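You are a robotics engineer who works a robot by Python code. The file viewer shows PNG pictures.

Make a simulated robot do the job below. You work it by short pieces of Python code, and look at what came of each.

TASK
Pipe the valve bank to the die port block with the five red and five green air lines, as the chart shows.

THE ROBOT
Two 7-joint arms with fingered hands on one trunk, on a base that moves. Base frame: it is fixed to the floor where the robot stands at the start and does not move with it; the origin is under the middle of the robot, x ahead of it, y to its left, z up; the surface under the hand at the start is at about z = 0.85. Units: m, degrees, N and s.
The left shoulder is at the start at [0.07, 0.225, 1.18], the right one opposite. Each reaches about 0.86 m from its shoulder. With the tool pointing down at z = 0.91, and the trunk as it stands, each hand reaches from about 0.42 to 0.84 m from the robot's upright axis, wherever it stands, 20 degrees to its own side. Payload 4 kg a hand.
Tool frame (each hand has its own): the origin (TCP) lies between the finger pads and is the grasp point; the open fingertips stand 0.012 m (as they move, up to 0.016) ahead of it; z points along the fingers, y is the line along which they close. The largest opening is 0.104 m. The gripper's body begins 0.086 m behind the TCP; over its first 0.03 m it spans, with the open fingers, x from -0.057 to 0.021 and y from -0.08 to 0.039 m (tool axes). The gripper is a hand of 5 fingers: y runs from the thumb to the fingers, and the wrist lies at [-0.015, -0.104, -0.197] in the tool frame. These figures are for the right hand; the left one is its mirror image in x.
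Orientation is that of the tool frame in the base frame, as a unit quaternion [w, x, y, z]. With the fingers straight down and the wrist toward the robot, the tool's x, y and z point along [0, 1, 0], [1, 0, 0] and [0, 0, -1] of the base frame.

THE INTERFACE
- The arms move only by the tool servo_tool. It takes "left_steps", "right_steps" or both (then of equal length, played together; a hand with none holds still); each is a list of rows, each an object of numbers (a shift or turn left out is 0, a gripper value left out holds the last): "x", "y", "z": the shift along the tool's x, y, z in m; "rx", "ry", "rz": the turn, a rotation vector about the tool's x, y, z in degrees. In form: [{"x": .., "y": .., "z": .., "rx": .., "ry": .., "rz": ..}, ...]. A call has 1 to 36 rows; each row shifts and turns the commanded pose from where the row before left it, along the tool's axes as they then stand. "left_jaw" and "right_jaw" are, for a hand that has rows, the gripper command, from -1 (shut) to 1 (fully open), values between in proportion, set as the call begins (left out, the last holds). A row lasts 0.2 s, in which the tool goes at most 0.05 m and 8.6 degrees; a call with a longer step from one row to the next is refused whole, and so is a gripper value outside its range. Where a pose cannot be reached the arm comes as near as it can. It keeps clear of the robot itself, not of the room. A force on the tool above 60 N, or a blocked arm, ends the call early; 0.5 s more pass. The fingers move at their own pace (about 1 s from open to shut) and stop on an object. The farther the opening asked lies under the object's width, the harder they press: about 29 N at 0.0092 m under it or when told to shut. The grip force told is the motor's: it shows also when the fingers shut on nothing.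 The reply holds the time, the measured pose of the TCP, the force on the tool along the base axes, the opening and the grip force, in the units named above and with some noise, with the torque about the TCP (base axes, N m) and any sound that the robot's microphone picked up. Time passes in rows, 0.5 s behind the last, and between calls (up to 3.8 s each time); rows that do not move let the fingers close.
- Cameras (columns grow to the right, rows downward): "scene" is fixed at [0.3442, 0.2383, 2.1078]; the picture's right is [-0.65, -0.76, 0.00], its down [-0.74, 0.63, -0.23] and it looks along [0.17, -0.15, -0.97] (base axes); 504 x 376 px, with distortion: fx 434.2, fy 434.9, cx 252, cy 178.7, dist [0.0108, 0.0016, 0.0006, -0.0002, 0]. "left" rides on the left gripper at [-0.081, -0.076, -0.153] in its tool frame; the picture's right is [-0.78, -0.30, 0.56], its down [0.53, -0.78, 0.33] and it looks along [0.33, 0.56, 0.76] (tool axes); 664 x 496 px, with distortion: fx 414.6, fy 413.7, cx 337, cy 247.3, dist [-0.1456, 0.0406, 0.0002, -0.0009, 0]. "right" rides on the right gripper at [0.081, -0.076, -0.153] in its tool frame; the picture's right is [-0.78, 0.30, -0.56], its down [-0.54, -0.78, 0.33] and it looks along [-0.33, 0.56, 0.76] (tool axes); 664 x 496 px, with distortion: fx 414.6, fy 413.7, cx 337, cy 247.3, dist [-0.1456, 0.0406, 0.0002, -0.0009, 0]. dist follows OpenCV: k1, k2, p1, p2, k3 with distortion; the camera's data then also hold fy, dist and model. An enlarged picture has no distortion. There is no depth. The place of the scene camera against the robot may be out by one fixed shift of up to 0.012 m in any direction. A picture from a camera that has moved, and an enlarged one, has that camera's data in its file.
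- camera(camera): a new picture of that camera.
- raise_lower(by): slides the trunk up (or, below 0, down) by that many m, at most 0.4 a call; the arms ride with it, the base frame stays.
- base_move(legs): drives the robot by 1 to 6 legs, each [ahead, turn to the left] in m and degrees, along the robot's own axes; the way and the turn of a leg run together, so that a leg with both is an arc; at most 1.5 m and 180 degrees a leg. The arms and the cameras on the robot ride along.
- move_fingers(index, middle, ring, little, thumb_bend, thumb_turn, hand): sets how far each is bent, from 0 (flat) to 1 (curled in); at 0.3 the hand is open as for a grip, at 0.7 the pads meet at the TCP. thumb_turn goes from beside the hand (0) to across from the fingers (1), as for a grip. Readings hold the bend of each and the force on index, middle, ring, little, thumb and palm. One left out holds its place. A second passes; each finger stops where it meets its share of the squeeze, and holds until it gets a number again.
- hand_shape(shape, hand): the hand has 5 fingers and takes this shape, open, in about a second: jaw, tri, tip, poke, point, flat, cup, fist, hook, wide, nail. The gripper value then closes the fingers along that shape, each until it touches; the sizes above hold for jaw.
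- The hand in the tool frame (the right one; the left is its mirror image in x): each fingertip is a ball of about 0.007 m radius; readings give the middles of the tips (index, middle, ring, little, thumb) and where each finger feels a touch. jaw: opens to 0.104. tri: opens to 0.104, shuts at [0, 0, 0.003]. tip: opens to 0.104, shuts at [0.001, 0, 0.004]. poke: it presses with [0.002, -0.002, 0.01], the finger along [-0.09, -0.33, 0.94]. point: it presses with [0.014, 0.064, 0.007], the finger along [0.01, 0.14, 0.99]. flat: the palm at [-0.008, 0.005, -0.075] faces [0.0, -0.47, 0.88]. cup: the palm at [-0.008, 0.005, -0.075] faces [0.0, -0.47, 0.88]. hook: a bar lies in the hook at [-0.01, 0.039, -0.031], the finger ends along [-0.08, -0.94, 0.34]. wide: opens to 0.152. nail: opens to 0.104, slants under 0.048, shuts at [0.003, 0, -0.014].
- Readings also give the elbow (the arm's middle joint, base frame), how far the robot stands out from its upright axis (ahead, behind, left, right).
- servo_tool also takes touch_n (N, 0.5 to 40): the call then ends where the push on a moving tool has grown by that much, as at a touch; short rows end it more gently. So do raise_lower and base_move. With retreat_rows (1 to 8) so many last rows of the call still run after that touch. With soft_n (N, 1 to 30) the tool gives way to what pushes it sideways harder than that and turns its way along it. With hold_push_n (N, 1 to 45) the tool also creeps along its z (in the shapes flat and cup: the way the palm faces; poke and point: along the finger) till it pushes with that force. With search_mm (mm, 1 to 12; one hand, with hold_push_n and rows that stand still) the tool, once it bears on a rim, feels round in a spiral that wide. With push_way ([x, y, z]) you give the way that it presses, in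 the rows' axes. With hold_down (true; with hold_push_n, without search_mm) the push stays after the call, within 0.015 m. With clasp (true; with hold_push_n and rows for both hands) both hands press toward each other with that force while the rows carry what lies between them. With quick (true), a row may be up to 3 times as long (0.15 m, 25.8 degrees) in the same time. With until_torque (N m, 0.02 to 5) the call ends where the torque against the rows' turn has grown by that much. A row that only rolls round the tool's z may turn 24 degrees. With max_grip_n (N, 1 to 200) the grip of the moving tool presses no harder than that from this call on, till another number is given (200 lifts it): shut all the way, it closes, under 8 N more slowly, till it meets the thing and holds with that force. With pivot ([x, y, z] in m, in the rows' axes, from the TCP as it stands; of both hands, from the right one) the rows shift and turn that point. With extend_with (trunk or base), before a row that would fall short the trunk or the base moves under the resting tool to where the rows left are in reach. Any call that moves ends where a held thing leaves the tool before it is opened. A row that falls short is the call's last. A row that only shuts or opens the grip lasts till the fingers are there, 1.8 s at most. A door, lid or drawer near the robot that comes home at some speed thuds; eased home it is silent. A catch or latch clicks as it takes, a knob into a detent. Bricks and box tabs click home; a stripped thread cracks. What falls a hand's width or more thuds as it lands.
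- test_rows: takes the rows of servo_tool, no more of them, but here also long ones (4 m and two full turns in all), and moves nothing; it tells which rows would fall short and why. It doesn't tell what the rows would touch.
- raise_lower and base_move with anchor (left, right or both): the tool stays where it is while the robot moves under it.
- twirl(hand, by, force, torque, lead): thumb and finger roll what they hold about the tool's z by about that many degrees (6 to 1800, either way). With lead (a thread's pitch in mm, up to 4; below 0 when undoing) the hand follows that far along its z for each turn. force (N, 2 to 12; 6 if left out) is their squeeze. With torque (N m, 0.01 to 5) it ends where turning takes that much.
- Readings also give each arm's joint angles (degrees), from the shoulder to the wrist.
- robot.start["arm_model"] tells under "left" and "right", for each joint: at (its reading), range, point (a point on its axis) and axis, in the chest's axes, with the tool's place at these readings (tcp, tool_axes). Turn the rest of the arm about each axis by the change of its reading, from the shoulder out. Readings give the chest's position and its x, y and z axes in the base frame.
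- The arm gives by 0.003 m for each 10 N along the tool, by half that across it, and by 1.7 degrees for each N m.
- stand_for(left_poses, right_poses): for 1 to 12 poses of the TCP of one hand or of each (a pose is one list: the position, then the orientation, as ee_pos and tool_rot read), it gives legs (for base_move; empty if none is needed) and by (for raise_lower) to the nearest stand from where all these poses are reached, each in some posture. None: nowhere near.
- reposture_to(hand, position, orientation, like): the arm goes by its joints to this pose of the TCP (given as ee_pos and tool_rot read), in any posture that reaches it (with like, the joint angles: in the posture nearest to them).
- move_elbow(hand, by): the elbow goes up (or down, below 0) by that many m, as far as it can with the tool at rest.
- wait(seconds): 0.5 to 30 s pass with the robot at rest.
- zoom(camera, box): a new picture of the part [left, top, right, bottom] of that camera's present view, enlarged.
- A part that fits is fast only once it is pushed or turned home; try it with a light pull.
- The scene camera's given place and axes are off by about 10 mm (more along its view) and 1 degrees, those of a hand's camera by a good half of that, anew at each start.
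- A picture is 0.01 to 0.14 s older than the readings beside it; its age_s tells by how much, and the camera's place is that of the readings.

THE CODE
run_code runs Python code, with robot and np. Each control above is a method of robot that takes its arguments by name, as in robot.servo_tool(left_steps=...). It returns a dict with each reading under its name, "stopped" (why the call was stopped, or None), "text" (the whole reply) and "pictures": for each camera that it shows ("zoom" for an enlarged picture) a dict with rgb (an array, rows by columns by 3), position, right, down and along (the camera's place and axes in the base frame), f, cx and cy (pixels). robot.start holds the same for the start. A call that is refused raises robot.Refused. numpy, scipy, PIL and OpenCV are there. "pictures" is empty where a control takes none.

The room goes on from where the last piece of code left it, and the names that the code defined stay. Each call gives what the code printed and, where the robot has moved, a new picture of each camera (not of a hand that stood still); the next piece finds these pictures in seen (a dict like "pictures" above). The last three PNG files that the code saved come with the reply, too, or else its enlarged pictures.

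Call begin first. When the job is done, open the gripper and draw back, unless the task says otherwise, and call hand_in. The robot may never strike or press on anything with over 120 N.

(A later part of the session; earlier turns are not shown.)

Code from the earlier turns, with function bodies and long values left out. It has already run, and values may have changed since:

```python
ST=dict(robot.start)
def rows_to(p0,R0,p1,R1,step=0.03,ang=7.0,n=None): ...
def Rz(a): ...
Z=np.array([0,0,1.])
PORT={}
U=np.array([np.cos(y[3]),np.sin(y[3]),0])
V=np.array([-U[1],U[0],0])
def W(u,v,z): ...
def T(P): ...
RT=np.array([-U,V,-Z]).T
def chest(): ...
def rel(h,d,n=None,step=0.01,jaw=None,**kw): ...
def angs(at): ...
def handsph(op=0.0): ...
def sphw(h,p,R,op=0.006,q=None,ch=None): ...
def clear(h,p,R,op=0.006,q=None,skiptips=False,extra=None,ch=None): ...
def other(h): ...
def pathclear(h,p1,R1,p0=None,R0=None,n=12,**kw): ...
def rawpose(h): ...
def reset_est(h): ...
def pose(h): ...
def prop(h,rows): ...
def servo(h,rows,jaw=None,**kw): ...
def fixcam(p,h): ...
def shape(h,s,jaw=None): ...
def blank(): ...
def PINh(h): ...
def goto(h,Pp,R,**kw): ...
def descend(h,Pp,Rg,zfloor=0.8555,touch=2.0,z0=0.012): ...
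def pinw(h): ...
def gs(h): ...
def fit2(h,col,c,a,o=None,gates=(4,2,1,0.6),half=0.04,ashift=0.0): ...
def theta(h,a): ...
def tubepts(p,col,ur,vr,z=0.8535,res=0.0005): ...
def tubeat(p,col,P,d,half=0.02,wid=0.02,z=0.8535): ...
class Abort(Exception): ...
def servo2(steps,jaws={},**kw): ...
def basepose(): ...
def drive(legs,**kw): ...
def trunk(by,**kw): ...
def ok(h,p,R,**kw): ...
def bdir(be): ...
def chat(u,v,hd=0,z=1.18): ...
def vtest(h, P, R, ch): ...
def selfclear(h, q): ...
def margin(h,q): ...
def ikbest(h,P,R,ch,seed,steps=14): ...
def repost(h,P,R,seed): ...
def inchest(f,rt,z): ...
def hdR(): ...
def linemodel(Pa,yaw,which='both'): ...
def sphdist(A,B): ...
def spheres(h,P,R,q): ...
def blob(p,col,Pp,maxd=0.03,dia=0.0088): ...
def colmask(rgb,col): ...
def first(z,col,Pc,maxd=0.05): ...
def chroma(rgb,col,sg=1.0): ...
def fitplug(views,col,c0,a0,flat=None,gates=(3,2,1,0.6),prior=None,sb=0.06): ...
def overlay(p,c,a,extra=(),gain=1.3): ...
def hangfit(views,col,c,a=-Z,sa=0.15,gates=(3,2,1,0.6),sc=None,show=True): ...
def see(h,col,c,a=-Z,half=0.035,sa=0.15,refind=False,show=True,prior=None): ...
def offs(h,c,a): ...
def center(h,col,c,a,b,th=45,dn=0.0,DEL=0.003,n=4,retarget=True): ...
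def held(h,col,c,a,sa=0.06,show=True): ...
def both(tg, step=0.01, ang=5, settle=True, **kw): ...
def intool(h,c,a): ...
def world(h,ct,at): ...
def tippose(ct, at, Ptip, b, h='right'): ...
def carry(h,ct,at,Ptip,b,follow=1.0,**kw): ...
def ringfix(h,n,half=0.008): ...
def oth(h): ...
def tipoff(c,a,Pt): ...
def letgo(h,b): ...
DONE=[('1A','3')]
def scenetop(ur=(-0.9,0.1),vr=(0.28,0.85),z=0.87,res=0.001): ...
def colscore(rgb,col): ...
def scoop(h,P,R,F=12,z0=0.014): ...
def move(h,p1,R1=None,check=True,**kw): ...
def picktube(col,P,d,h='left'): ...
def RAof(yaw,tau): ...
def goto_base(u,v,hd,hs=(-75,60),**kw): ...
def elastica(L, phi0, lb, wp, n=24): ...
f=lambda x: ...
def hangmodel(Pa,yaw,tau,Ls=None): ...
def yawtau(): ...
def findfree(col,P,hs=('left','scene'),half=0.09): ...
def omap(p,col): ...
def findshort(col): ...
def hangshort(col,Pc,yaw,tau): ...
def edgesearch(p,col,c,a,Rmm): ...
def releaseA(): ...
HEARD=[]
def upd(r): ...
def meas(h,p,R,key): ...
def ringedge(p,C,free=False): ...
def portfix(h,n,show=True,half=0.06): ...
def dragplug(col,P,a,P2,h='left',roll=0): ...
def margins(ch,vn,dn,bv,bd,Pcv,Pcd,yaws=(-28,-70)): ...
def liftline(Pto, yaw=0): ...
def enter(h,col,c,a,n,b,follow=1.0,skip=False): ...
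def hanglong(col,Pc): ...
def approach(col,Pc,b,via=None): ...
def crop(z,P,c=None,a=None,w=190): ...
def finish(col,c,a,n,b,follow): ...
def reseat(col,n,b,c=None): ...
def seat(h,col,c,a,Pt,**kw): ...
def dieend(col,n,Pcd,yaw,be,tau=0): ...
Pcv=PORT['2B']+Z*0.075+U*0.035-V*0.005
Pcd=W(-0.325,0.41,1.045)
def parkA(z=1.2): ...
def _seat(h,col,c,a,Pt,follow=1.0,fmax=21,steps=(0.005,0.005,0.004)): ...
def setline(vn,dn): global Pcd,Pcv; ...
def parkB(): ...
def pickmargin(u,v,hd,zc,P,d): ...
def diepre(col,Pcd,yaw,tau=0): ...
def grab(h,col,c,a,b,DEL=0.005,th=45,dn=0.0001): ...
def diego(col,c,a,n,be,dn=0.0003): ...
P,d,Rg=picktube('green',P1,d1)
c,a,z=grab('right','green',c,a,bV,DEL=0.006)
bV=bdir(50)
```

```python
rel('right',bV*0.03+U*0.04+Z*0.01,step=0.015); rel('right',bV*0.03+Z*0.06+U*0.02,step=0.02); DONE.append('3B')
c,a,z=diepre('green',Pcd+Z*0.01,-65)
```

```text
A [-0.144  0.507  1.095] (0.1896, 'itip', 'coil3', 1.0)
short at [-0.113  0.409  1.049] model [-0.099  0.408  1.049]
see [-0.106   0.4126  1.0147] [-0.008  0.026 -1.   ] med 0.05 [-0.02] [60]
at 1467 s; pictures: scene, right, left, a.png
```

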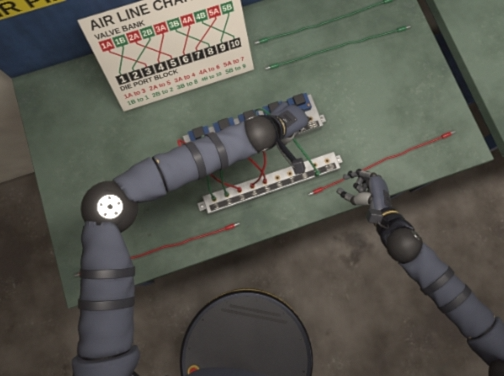

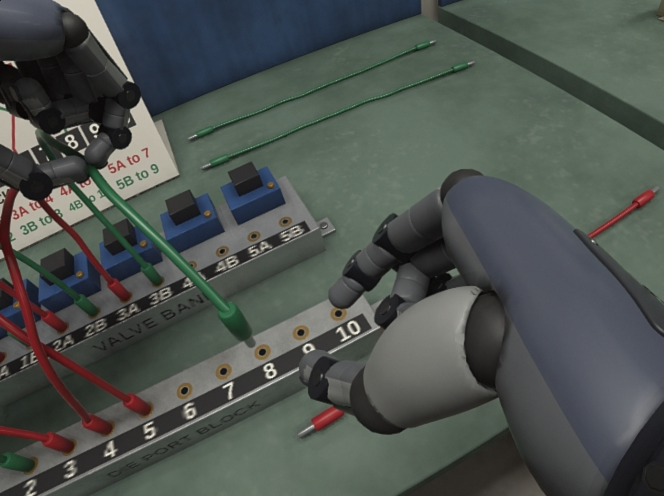

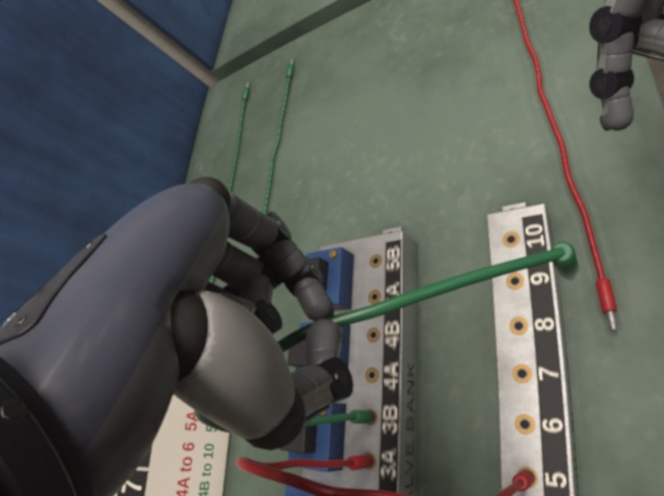

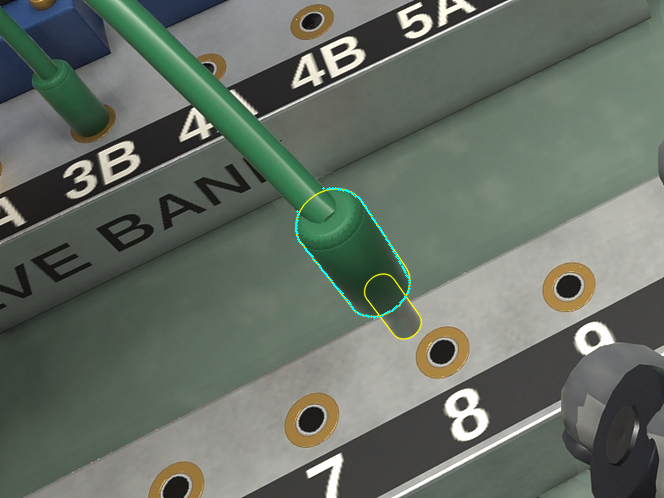

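```python
c,a,bD=diego('green',c,a,'8',55)
finish('green',c,a,'8',bD,0)
rel('right',bD*0.06+Z*0.05,step=0.02); DONE.append('8'); print(HEARD[-3:])
```

```text
see [-0.1057  0.4119  1.015 ] [-0.009  0.029 -1.   ] med 0.07 [-0.01] [58]
offs [-0.33  0.18  5.91] (0.0653021223808043, [-0.01], [50])
offs [-0.39  0.02  5.43] (0.05606892667008577, [-0.01], [51])
offs [1.01 0.3  6.1 ] (0.0552206483812961, [-0.01], [49])
offs [ 1.08 -0.06  7.19] (0.039260239413530504, [-0.01], [46])
held t 1473.4 w 0.0053 F 6.2 offs [0.06 1.84 7.06] th 44.9 a [-0.009  0.026 -1.   ] 0.04 [29] [[0.001, 0.0123, 0.0035], [-0.0001, -0.0101, 0.0036]]
held t 1477.7 w 0.0067 F 6.0 offs [0.31 2.11 6.62] th 42.2 a [-0.043  0.06  -0.997] 0.02 [28] [[0.001, 0.0123, 0.0035], [0.001, -0.0092, 0.0029]]
held t 1478.9 w 0.0066 F 6.2 offs [-0.55  1.19  6.22] th 44.8 a [ 0.022 -0.036 -0.999] 0.03 [28] [[0.0006, 0.0116, 0.0038], [-0.0009, -0.011, 0.0036]]
held t 1480.1 w 0.006 F 5.9 offs [-0.2   1.22  5.78] th 43.8 a [-0.01   0.009 -1.   ] 0.02 [28] [[0.0006, 0.0116, 0.0038], [0.0011, -0.011, 0.0033]]
rings [('7', 360, [0.3, -0.1]), ('8', 164, [0.5, -0.1]), ('9', 360, [0.1, -0.0])]
 aim [ 0.2 -0.2  4.2] ring False th 44.4 [-0.2  1.1  5.7]
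tip-port [ 0.3  0.4 -5.9] [ 0.  0. -1.] [-0.8, 0.4, 2.4]
  >> heard: snap
push [(2.6, 0.6), (6.8, 0.8), (10.8, 2.5), (12.2, 1.6), (10.4, 0.7), (12.6, 1.1)] snap True pinch z 0.9067
pull [(3.4, 0.6), (0.1, 0.2), (0.2, 0.6), (0.0, 0.7), (-0.4, 1.0), (-1.9, 1.3)] pinch z 0.9113
last push 3.2
[(1312.5, 'snap'), (1437.6, 'snap'), (1488.5, 'snap')]
at 1505 s; pictures: scene, right, left, b.png, a.png
```

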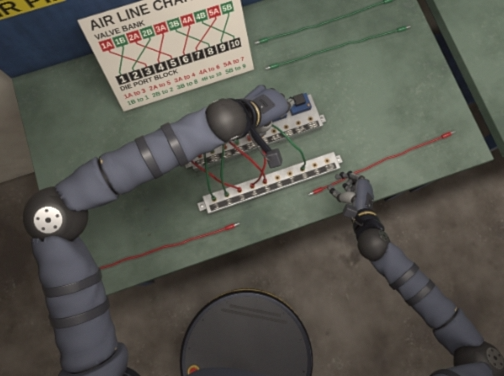

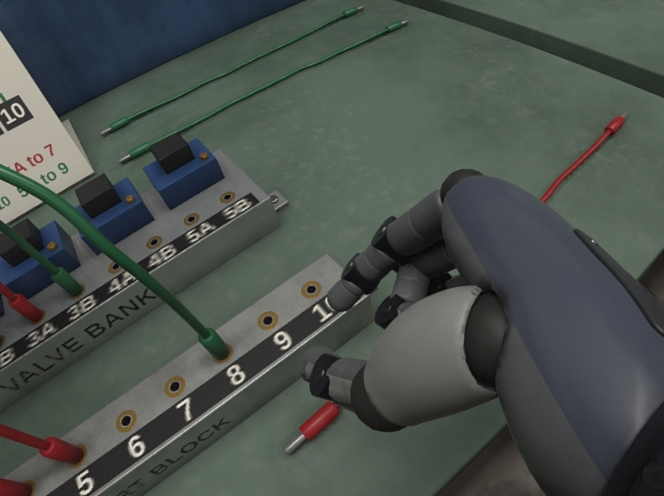

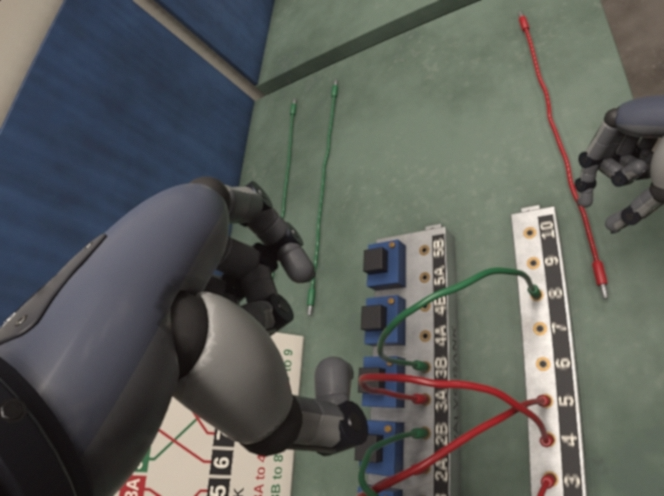

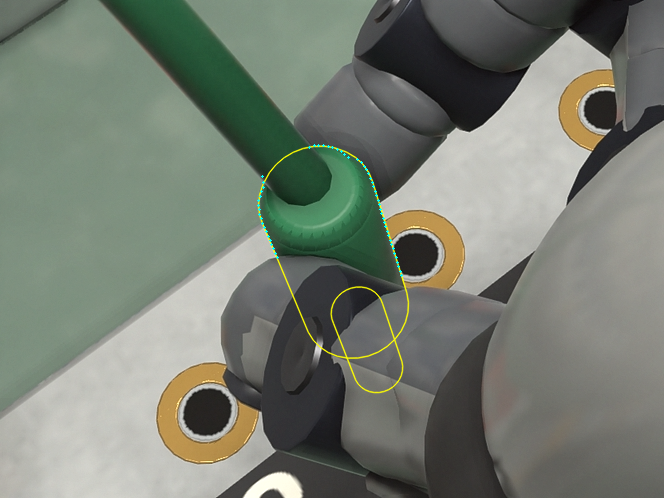

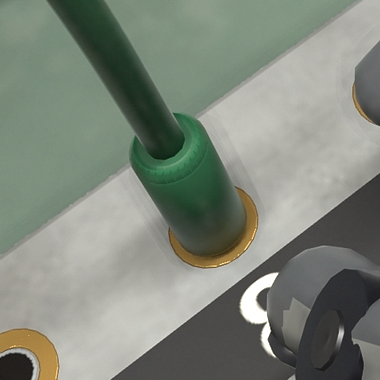

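```python
parkB(); rel('left',Z*0.03-V*0.05,step=0.03); parkA(1.25)
P1=W(-0.495,0.379,0.8535); d1=(U-0.04*V)/np.hypot(1,0.04)
print(basepose(),ST['chest position'])
for (u,v,hd) in ((-0.478,-0.069,-30),(-0.51,-0.125,-30),(-0.45,-0.125,-30),(-0.45,-0.07,-30),(-0.45,-0.12,-10)):
    print(u,v,hd,[pickmargin(u,v,hd,zc,P1,d1) for zc in (1.12,1.2,1.27,1.31)])
setline('4A','6')
for u in (-0.52,-0.48,-0.44):
    for hd in (-27,-30,-33):
        print(u,hd,margins(chat(u,-0.07,hd,1.31),'4A','6',50,80,Pcv,Pcd,(-36,-85)))
```

```text
(np.float64(-0.4792225090301618), np.float64(-0.0717723960784125), np.float64(-29.804526666801596)) [0.1105, 0.4718, 1.3103]
-0.478 -0.069 -30 [[-99, -99], [6, -99], [15, 1], [22, 5]]
-0.51 -0.125 -30 [[10, 8], [17, 8], [25, 12], [31, 16]]
-0.45 -0.125 -30 [[5, 2], [12, 3], [21, 7], [27, 11]]
-0.45 -0.07 -30 [[-99, -99], [4, -99], [14, -99], [20, 2]]
-0.45 -0.12 -10 [[19, 17], [25, 18], [33, 21], [39, 24]]
-0.52 -27 [ 35  43  33  39  34 -99 -99  33]
-0.52 -30 [ 29  38  36  38  36  17 -99  39]
-0.52 -33 [ 22  32  38  36  39  26 -99  44]
-0.48 -27 [ 34  42  30  35  34  24 -99  42]
-0.48 -30 [28 37 33 34 34 31 11 47]
-0.48 -33 [22 31 35 31 34 37 27 52]
-0.44 -27 [31 40 28 31 29 34 25 49]
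-0.44 -30 [26 35 31 28 28 40 32 54]
-0.44 -33 [20 29 33 29 29 45 38 59]
at 1511 s; pictures: scene, right, left
```

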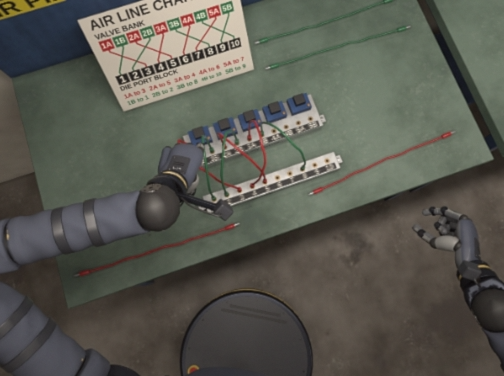

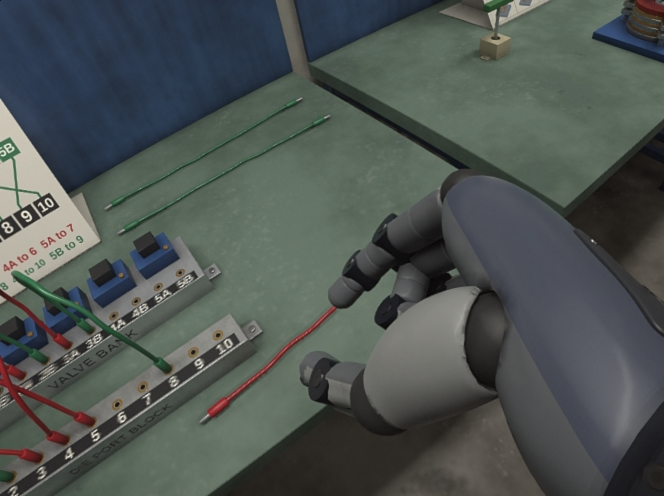

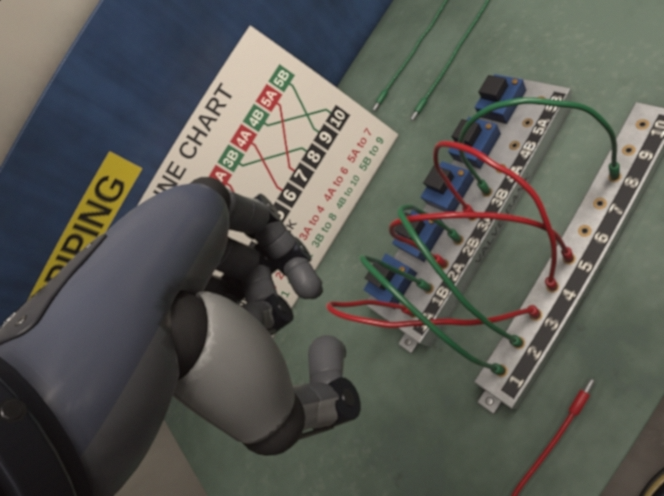

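```python
drive([[-0.12,0]]); u,v,hd=basepose(); print(pickmargin(u,v,hd,1.31,P1,d1),T(pinw('left')))
goto('left',W(-0.52,0.38,1.02),RT,jaw=-0.6)
P,d,Rg=picktube('red',P1,d1)
```

```text
base [ -0.538  -0.174 -29.552] 
[41, 27] [-0.4462  0.3491  1.2486]
tube [-0.495   0.3791] [0.999 0.045] width 0.007
clear (-0.0022, 'index', 'table')
touch
down [[-0.4943, 0.3961, 0.8574], [-0.4935, 0.3605, 0.8596]] [0.9, 1.3, 1.7] [[-0.0059, 0.0131, -0.0069], None, None, None, None]
left t 1523.3 w 0.0 F 11.9 f [0.8, 0.2, 0.2] touch []
left t 1525.3 w 0.0 F 19.8 f [-0.2, -0.5, -0.5] touch []
at 1525 s; pictures: scene, right, left, 2249_zoom.png
```

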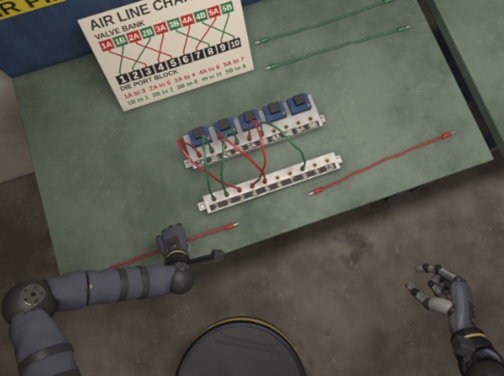

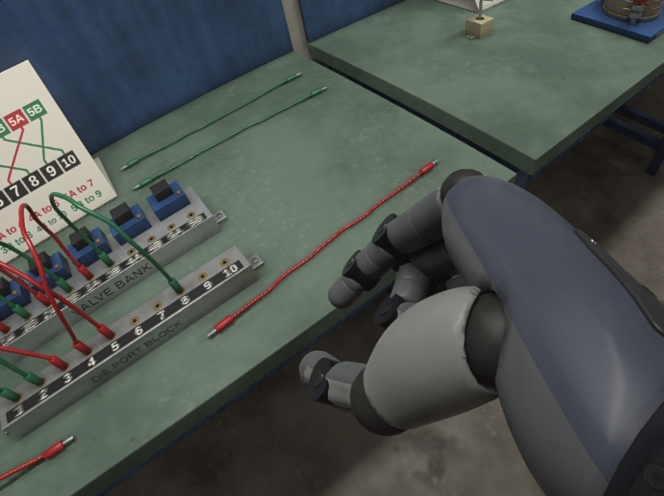

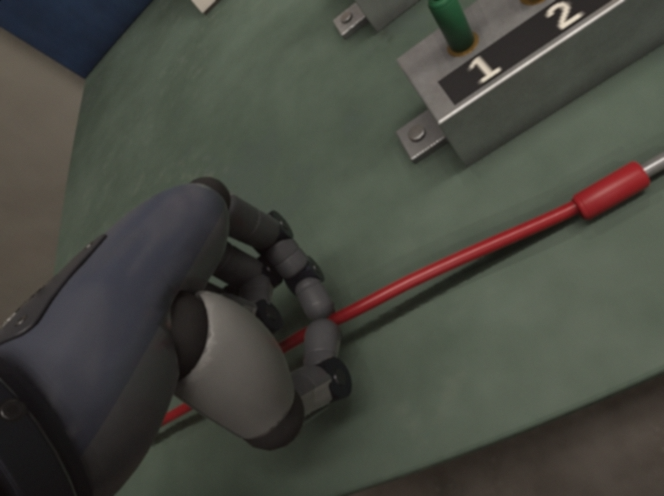

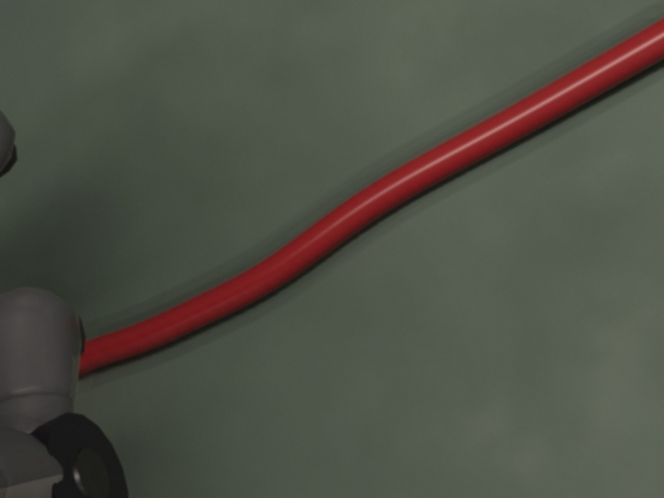

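```python
goto('left',W(-0.51,0.385,1.0),Rg,step=0.015)
goto('left',W(-0.51,0.39,1.17),RAof(-15,5),step=0.02)
goto('left',W(-0.49,0.39,1.30),RAof(-30,10),step=0.02)
goto('left',W(-0.45,0.38,1.42),RAof(-35,45),step=0.015,ang=4); gs('left')
goto_base(-0.45,-0.07,-30)
print(T(pinw('left')),T(pinw('right')),yawtau(),margins(chest(),'4A','6',50,80,Pcv,Pcd,(-36,-85)),ST['left_joint angles'])
upd(robot.wait(seconds=3))
hanglong('red',Pcv+U*0.01)
bV=bdir(46)
c,a,z=approach('red',Pcv+U*0.01,bV,via=Z*0.02+bV*0.04+U*0.08)
```

```text
left t 1534.8 w 0.0 F 20.5 f [0.0, -0.2, -0.8] touch []
[[0.0, -10.45], [0.14, 0.0], [0.0, 10.0]]
base [ -0.451  -0.072 -29.87 ] 
[-0.3605  0.4822  1.4212] [0.0576 0.2146 1.1805] (np.float64(-35.38813588205567), np.float64(45.08641474784365)) [26 35 32 30 31 37 28 52] [118.6, 63.3, -86.1, 98.5, 116.8, -61.6, 50.2]
long off [-0.064  0.048 -0.274]
see [-0.1024  0.5894  0.9659] [-0.001  0.018 -1.   ] med 0.04 [-0.0] [61]
at 1559 s; pictures: scene, right, left, a.png
```

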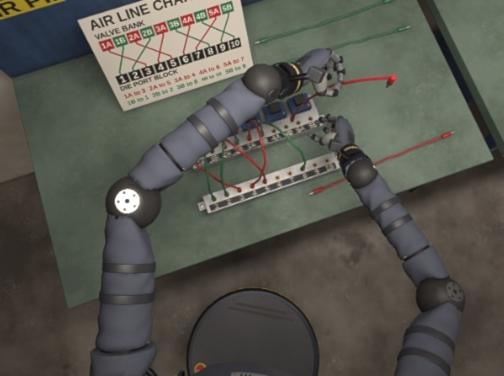

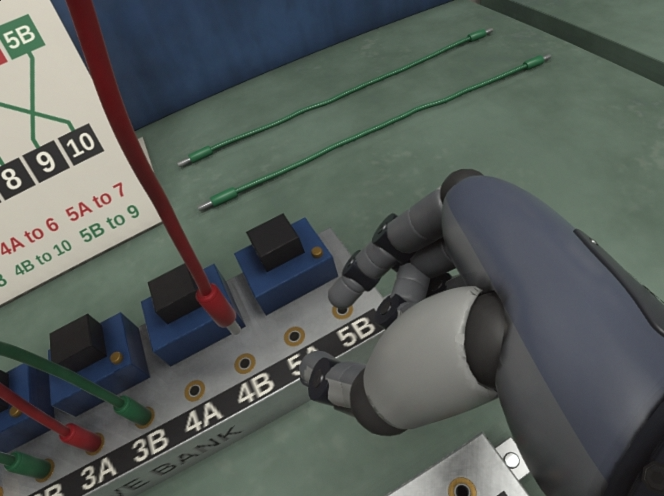

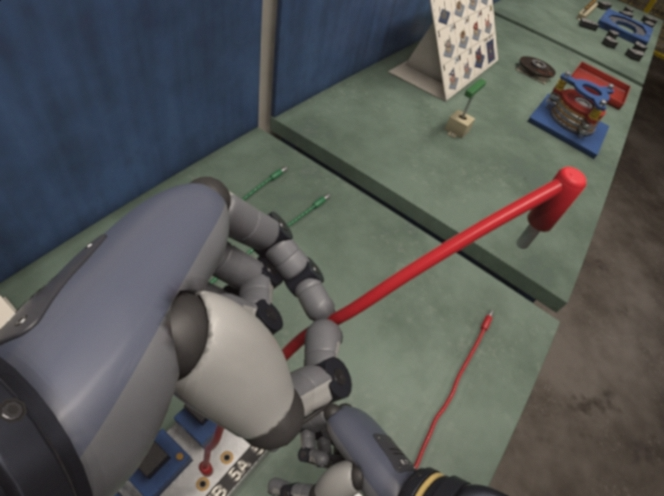

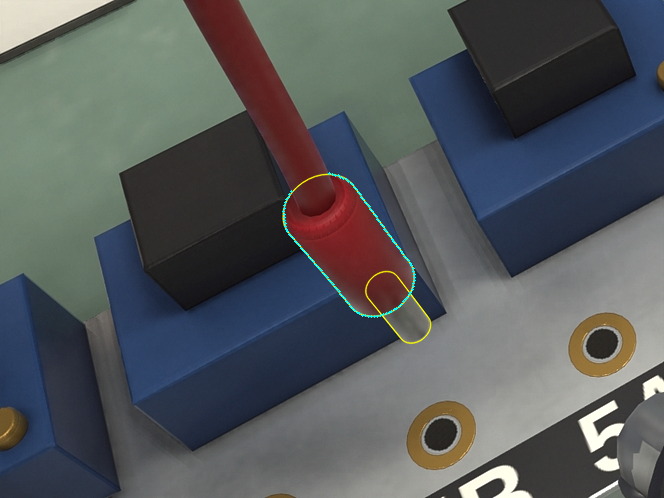

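```python
c,a,z=grab('right','red',c,a,bV,DEL=0.006)
bV=bdir(51)
finish('red',c,a,'4A',bV,1.0); print(HEARD[-2:])
```

```text
see [-0.1021  0.5879  0.9659] [-0.007  0.024 -1.   ] med 0.02 [0.0] [56]
offs [-0.03  1.95  5.93] (0.01767214810365721, [-0.0], [48])
offs [-0.31  0.69  5.95] (0.022715115592238336, [-0.0], [46])
offs [-0.2   0.23  6.22] (0.022803767086517192, [-0.0], [47])
offs [-0.37 -0.12  5.96] (0.020330189167853334, [-0.0], [45])
held t 1565.2 w 0.0041 F 5.6 offs [-0.3   0.78  4.81] th 36.1 a [-0.121  0.131 -0.984] 0.06 [28] [[0.0007, 0.0097, 0.0046], [0.0003, -0.011, 0.0027]]
held t 1567.0 w 0.0041 F 6.0 offs [-0.22  0.58  4.27] th 34.7 a [-0.016  0.016 -1.   ] 0.03 [28] [[0.0007, 0.0097, 0.0046], [0.0003, -0.011, 0.0027]]
rings [('3B', 184, [1.7, 0.2]), ('4A', 248, [1.8, -0.0]), ('4B', 268, [1.7, 0.3])]
 aim [-1.6  2.3  4.9] ring True th 33.1 [0.4 1.1 3.3]
 aim [1.1 0.2 3.4] ring True th 32.4 [0.3 1.  3.1]
 aim [0.5 0.6 2.8] ring True th 32.4 [0.1 0.9 3.4]
touch
tip-port [ 0.1  0.6 -0.1] [-0.01  0.01 -1.  ] [0.0, -0.1, 1.6]
 aim [ 0.3 -1.4  3.5] ring True th 32.3 [0.1 0.8 3.5]
 aim [-0.2 -0.1  3.4] ring True th 32.2 [0.1 0.9 3.6]
touch
tip-port [-1.2 -0.9 -0.3] [-0.01  0.   -1.  ] [-0.5, 0.2, 1.3]
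 aim [ 1.1 -1.   2.5] ring True th 33.5 [-0.8  0.7  4.5]
 aim [0.5 0.2 2.9] ring True th 34.1 [-0.6  0.9  4.9]
 aim [-1.  -0.6  4.1] ring True th 33.4 [-0.2  1.1  3.9]
touch
tip-port [-0.   0.1 -4.5] [ 0.02 -0.02 -1.  ] [-1.0, 0.2, 0.6]
  >> heard: snap
push [(5.1, 0.9), (6.3, 0.1), (10.7, 2.2), (10.6, 1.2), (12.3, 1.7), (13.6, 0.7), (11.6, 1.4), (14.8, 1.2)] snap True pinch z 0.9065
pull [(5.7, 0.5), (-0.0, 2.0), (-0.3, 2.1), (0.0, 0.8), (0.1, 0.5), (-2.2, 0.7)] pinch z 0.908
last push 4.8
[(1488.5, 'snap'), (1590.4, 'snap')]
at 1604 s; pictures: scene, right, left, a.png
```

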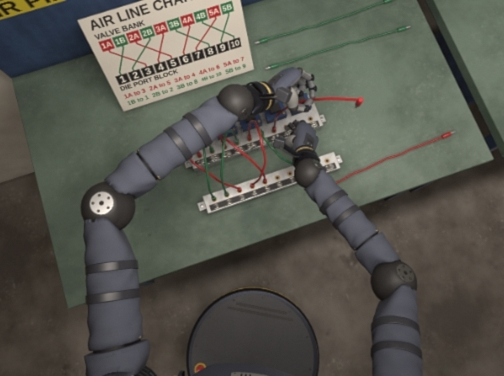

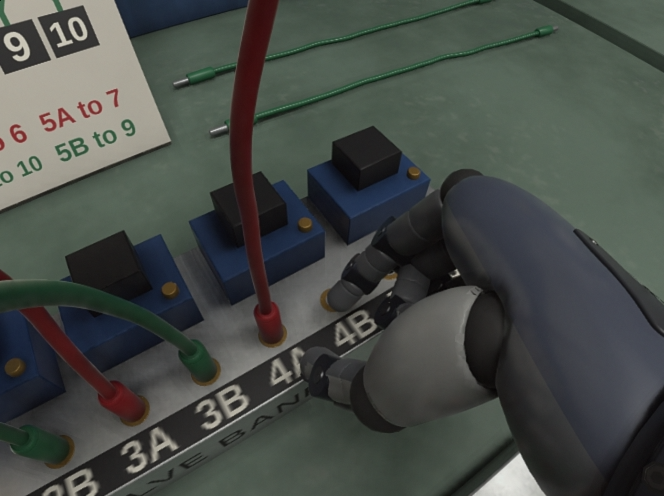

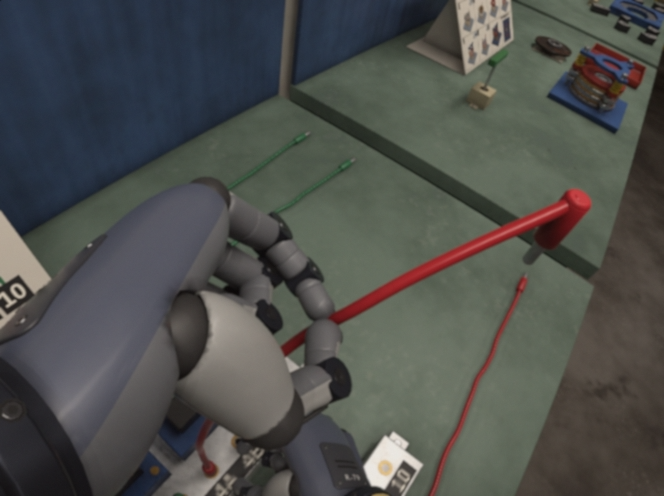

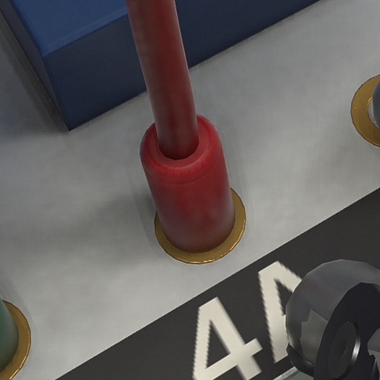

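```python
rel('right',bV*0.03+U*0.04+Z*0.01,step=0.015); rel('right',bV*0.03+Z*0.06+U*0.02,step=0.02); DONE.append('4A')
c,a,z=diepre('red',Pcd+Z*0.01+U*0.01-V*0.005,-85)
```

```text
A [-0.174  0.512  1.095] (0.1906, 'itip', 'coil3', 1.0)
short at [-0.157  0.394  1.051] model [-0.167  0.404  1.051]
see [-0.164   0.3968  1.0633] [ 0.051 -0.175 -0.983] med 0.08 [-0.01] [42]
see [-0.1638  0.3963  1.0589] [-0.001  0.006 -1.   ] med 0.06 [-0.02] [65]
at 1619 s; pictures: scene, right, left, a.png
```

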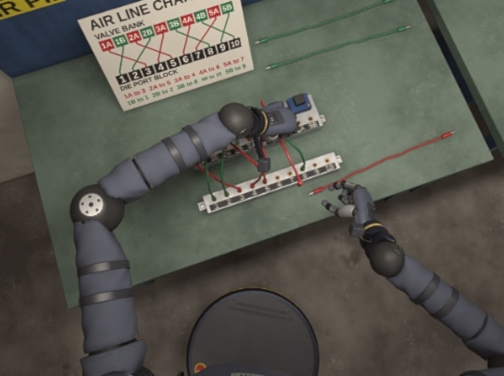

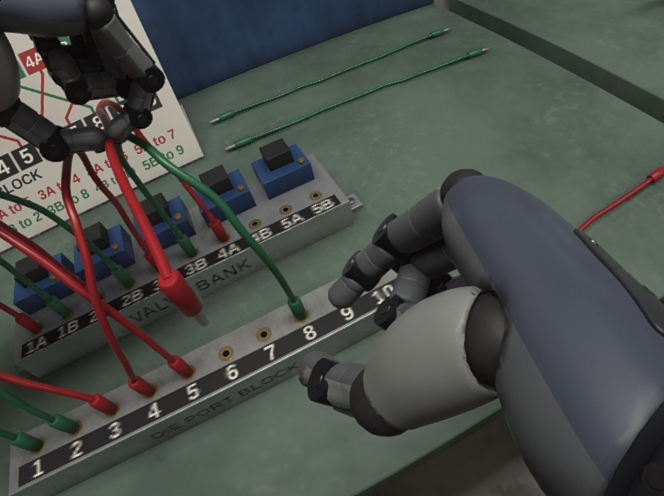

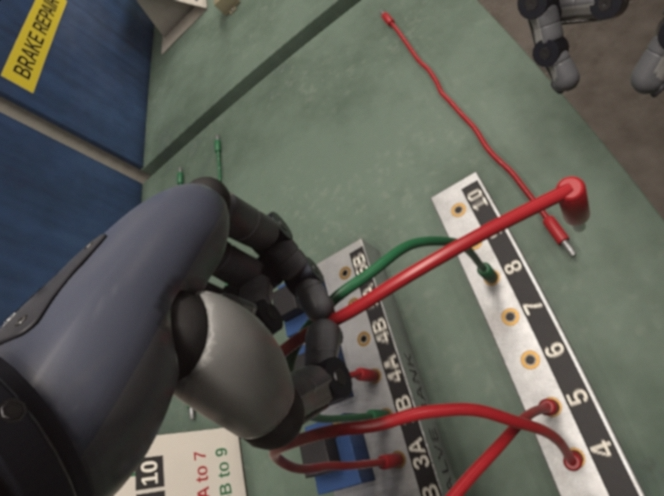

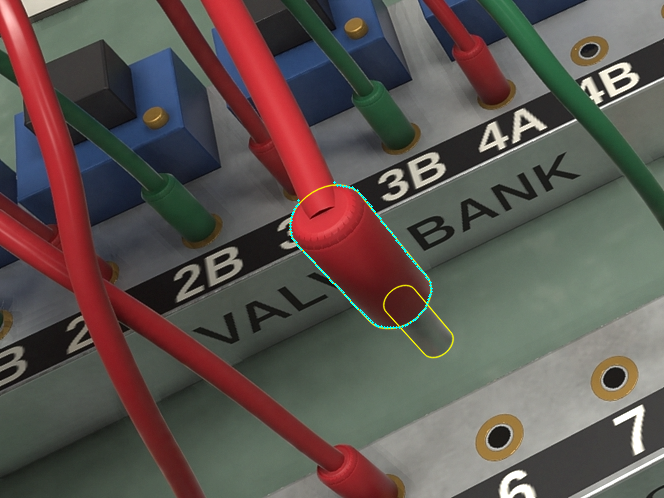

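```python
c,a,bD=diego('red',c,a,'6',82,dn=0.001)
```

```text
see [-0.1632  0.3976  1.0562] [-0.011  0.033 -0.999] med 0.03 [-0.01] [49]
offs [1.1  0.98 5.65] (0.026566606939334554, [0.0], [40])
offs [0.83 0.72 5.44] (0.022893187586018816, [0.0], [38])
held t 1624.9 w 0.0043 F 5.6 offs [-1.92  0.16  4.22] th 45.0 a [-0.018  0.023 -1.   ] 0.03 [28] [[0.0002, 0.0098, 0.0046], [0.0007, -0.0124, 0.0027]]
see [-0.1627  0.3977  1.0586] [ 0.02   0.226 -0.974] med 0.04 [0.0] [40]
offs [ 0.87 -0.54  6.69] (0.04391298054813397, [-0.01], [50])
offs [ 1.02 -0.7   6.86] (0.05591987840960213, [-0.01], [51])
offs [ 2.14 -1.3   6.87] (0.04175865794374101, [-0.01], [50])
offs [ 2.   -1.45  6.43] (0.045711063382178105, [-0.01], [48])
held t 1633.6 w 0.0031 F 5.7 offs [0.82 0.84 3.82] th 49.9 a [ 0.073  0.163 -0.984] 0.05 [33] [[0.0012, 0.01, 0.0052], [0.0, -0.0112, 0.0037]]
held t 1637.8 w 0.0029 F 6.4 offs [0.79 0.41 2.47] th 48.2 a [ 0.057  0.188 -0.98 ] 0.05 [33] [[0.0012, 0.01, 0.0052], [0.0009, -0.0118, 0.0042]]
held t 1639.8 w 0.0029 F 5.9 offs [0.66 0.22 1.95] th 47.0 a [ 0.001  0.022 -1.   ] 0.04 [32] [[0.0012, 0.01, 0.0052], [0.0009, -0.0118, 0.0042]]
at 1640 s; pictures: scene, right, left, a.png, b.png
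```

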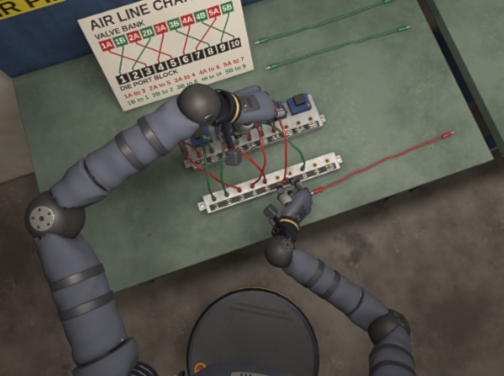

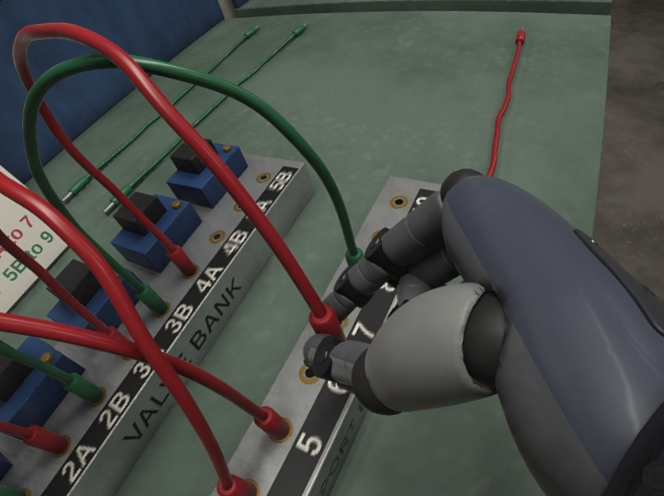

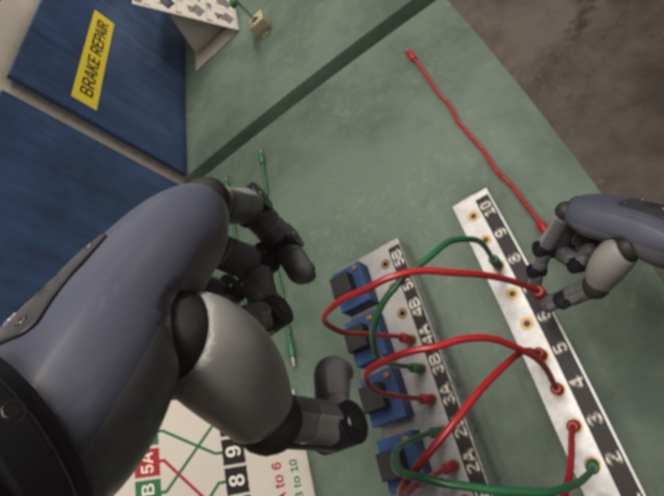

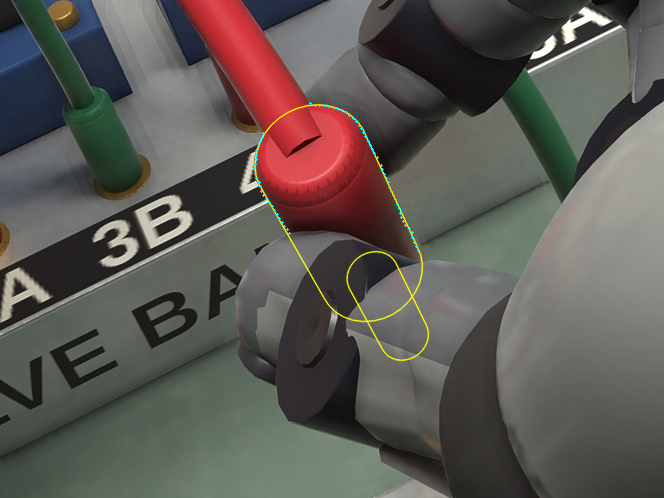

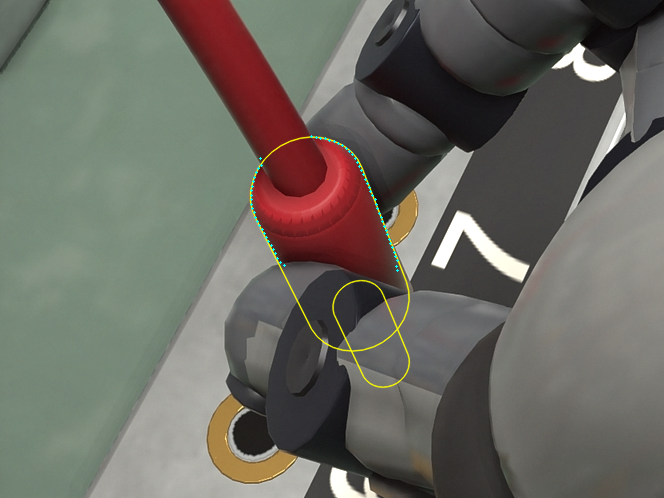

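```python
ct,at=intool('right',c,a); p1,R1=tippose(ct,at,PORT['6']-Z*0.016,bD); print(at,clear('right',p1,R1,op=0.008))
Cw,r,N=sphw('right',p1,R1,0.008,None,None)
for k in ('5','8'):
    pts=np.array([PORT[k]+Z*h for h in np.arange(0,0.03,0.004)]); d=np.linalg.norm(Cw[:,None]-pts[None],axis=2)-r[:,None]-0.006; print(k,d.min().round(4),N[d.min(1).argmin()])
if clear('right',p1,R1,op=0.008)[0]>0.0005:
    finish('red',c,a,'6',bD,0)
    rel('right',bD*0.06+Z*0.05,step=0.02); DONE.append('6'); print(HEARD[-3:])
```

```text
[-0.7313 -0.0047  0.682 ] (0.007, 'ttip', 'die')
5 0.0035 ttip
8 0.0286 index
held t 1641.0 w 0.0029 F 6.5 offs [0.52 0.21 1.91] th 49.3 a [ 0.001 -0.043 -0.999] 0.04 [34] [[0.0012, 0.01, 0.0052], [0.0009, -0.0118, 0.0042]]
rings [('6', 152, [-0.0, -0.4])]
 aim [0.5 0.6 4.2] ring True th 48.2 [0.7 0.4 2.2]
 aim [-0.7 -0.2  2.8] ring True th 48.6 [0.6 0.3 2.4]
 aim [-0.4 -0.1  2.9] ring True th 48.8 [0.6 0.4 2.5]
touch
tip-port [ 1.1 -0.1 -4.5] [-0.    0.01 -1.  ] [-0.3, -0.2, 1.7]
  >> heard: snap
push [(5.3, 0.6), (6.8, 0.8), (10.0, 1.2), (11.9, 0.7), (13.5, 1.0), (10.4, 0.2), (13.6, 1.3)] snap True pinch z 0.9044
pull [(4.0, 2.0), (1.6, 1.0), (0.1, 0.8), (-0.5, 1.5), (-0.1, 1.8), (-0.1, 0.6), (-3.7, 0.9)] pinch z 0.907
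last push 2.1
[(1488.5, 'snap'), (1590.4, 'snap'), (1651.9, 'snap')]
at 1667 s; pictures: scene, right, a.png
```

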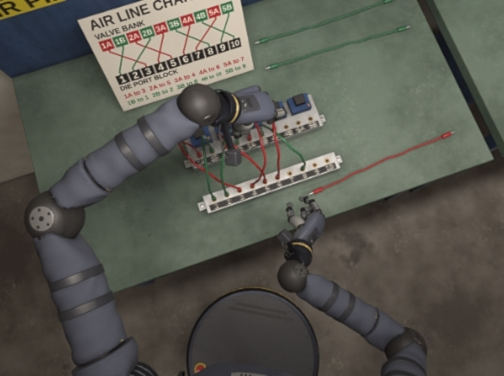

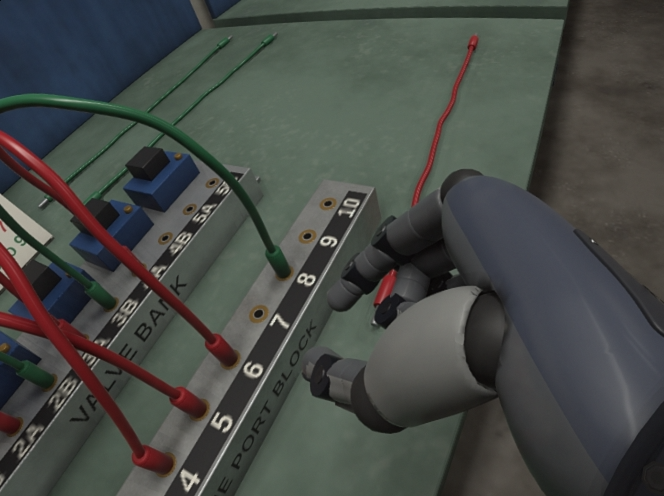

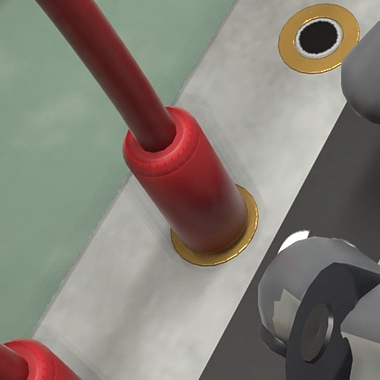

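```python
def _seat(h,col,c,a,Pt,follow=1.0,fmax=21,steps=(0.005,0.005,0.004)):
    servo(h,[{}]*2,jaw=-1,max_grip_n=12); servo(h,[{}]*2,jaw=-1,max_grip_n=20)
    snap=False; log=[]; p0,R0=pose(h); o=oth(h); F=[np.array(ST.get(h+'_mean force') or ST[h+'_ft_force'])]
    def dz(d,fl=0,step=0.003,hold=2,k=0.00035):
        f=F[0]*[1,1,0]; n=np.linalg.norm(f); lat=f*k if n>0.7 else 0*f
        if np.linalg.norm(lat)>0.0015: lat*=0.0015/np.linalg.norm(lat)
        st={h:rows_to(p0,R0,p0+Z*d+lat,R0,step)+[{}]*hold}
        if fl: po,Ro=pose(o); st[o]=rows_to(po,Ro,po+Z*d*fl,Ro,n=len(st[h]))
        r=servo2(st); reset_est(h); F[0]=np.array(r.get(h+'_mean force') or ST[h+'_ft_force'])
        log.append((round(float(F[0][2]),1),round(float(np.hypot(*F[0][:2])),1))); return r
    for k in range(12):
        r=dz(-(steps[k] if k<len(steps) else 0.002),follow if k<len(steps) else 0)
        if 'snap' in str(r.get('heard')): snap=True; break
        if log[-1][0]>fmax: break
    if snap: dz(-0.002)
    print('push',log,'snap',snap,'pinch z',round(pinw(h)[2],4))
    if not snap: gs(h); raise Abort('no snap')
    log=[]; n0=len(HEARD)
    for k in range(14):
        fz=F[0][2]; dz(max(0.0004,min(0.008,fz*0.0007)),0,0.004,hold=3)
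        if log[-1][0]<-0.45: break
    print('pull',log,'pinch z',round(pinw(h)[2],4))
    ok_=log[-1][0]<-0.45 and len(HEARD)==n0; dz(-0.002)
    if not ok_: raise Abort('does not hold')
parkB(); rel('left',Z*0.03-V*0.05,step=0.03); parkA(1.25)
for nm,P_ in (('G2',W(0.22,0.796,0.8535)),('G3',W(0.215,0.895,0.8535))):
  for (u,v,hd) in ((0.1,-0.05,-28),(0.2,-0.05,-28),(0.1,-0.02,-40),(0.2,-0.02,-35),(0.2,-0.02,-50)):
    print(nm,u,v,hd,[pickmargin(u,v,hd,zc,P_,U) for zc in (1.05,1.12,1.2)])
P_=W(0.205,0.418,0.8535)
for (u,v,hd) in ((-0.2,-0.07,-60),(-0.1,-0.07,-45),(0,-0.1,-35),(0.1,-0.15,-30)):
    print('R5',u,v,hd,[pickmargin(u,v,hd,zc,P_,U) for zc in (1.2,1.31)])
setline('4B','10')
for u in (-0.44,-0.40,-0.36):
    for hd in (-27,-31):
        print(u,hd,margins(chat(u,-0.07,hd,1.31),'4B','10',50,55,Pcv,Pcd,(-36,-65)))
```

```text
G2 0.1 -0.05 -28 [[22, -99], [13, 21], [-99, 20]]
G2 0.2 -0.05 -28 [[47, 42], [44, 46], [34, 46]]
G2 0.1 -0.02 -40 [[47, 40], [52, 45], [53, 49]]
G2 0.2 -0.02 -35 [[49, 41], [54, 47], [60, 52]]
G2 0.2 -0.02 -50 [[48, 34], [56, 42], [64, 51]]
G3 0.1 -0.05 -28 [[-99, -99], [-99, -99], [-99, -99]]
G3 0.2 -0.05 -28 [[-99, -99], [-99, -99], [-99, -99]]
G3 0.1 -0.02 -40 [[-99, -99], [-99, -99], [-99, -99]]
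G3 0.2 -0.02 -35 [[10, -99], [-99, 5], [-99, -99]]
G3 0.2 -0.02 -50 [[46, 41], [43, 46], [33, 45]]
R5 -0.2 -0.07 -60 [[27, 24], [36, 27]]
R5 -0.1 -0.07 -45 [[27, 27], [33, 27]]
R5 0 -0.1 -35 [[31, 24], [36, 30]]
R5 0.1 -0.15 -30 [[35, 30], [42, 35]]
-0.44 -27 [ 34  42  41  58  45  25 -99  28]
-0.44 -31 [26 35 44 54 49 33 21 35]
-0.4 -27 [31 40 36 55 41 34 25 36]
-0.4 -31 [24 33 40 51 45 42 34 43]
-0.36 -27 [28 37 32 52 38 42 36 44]
-0.36 -31 [22 30 36 48 41 49 43 50]
at 1674 s; pictures: scene, right, left
```

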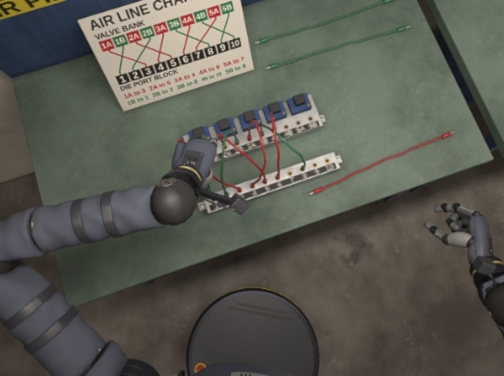

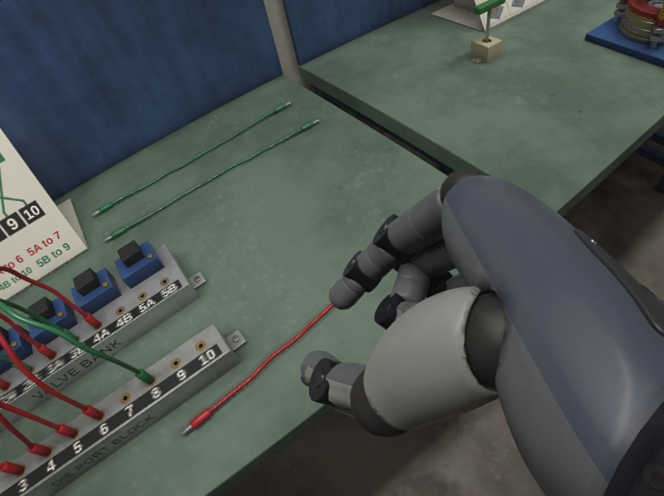

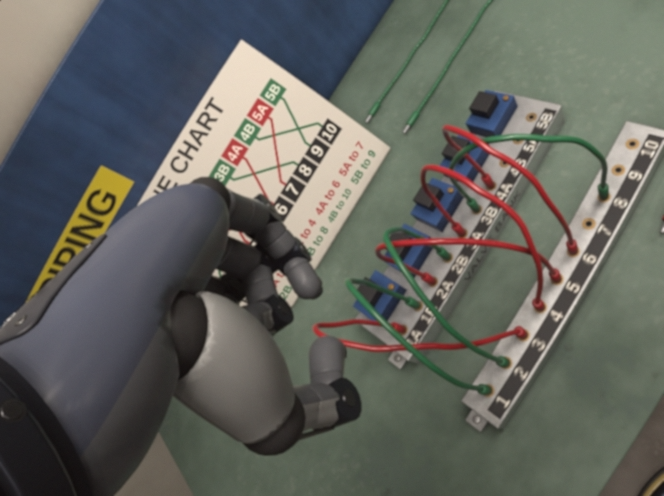

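```python
goto_base(0.21,-0.025,-50)
print(T(pinw('left')),T(pinw('right')))
goto('left',W(0.2,0.55,1.15),Rz(-20)@RT,jaw=-0.6)
trunk(1.13-ST['chest position'][2],anchor='left')
print(T(pinw('left')),T(pinw('right')),ST['chest position'])
P1=W(0.215,0.895,0.8535); d1=U
print(pathclear('left',W(0.2,0.86,1.0)-RT@PINh('left'),RT))
goto('left',W(0.2,0.86,1.0),RT); print(T(np.array(ST['left_elbow'])))
```

```text
[[-0.18, 0.0], [0.0, -45.14], [0.78, 0.0], [0.0, 25.0]]
base [  0.219  -0.022 -49.963] 
[0.4864 0.4392 1.2495] [0.7932 0.0714 1.1815]
[0.2006 0.5514 1.1537] [0.7931 0.0715 1.0058] [-0.0996, -0.1945, 1.1343]
(0.1159, 'index', 'back', 1.0)
[0.0056 0.5018 1.1541]
at 1691 s; pictures: scene, right, left
```

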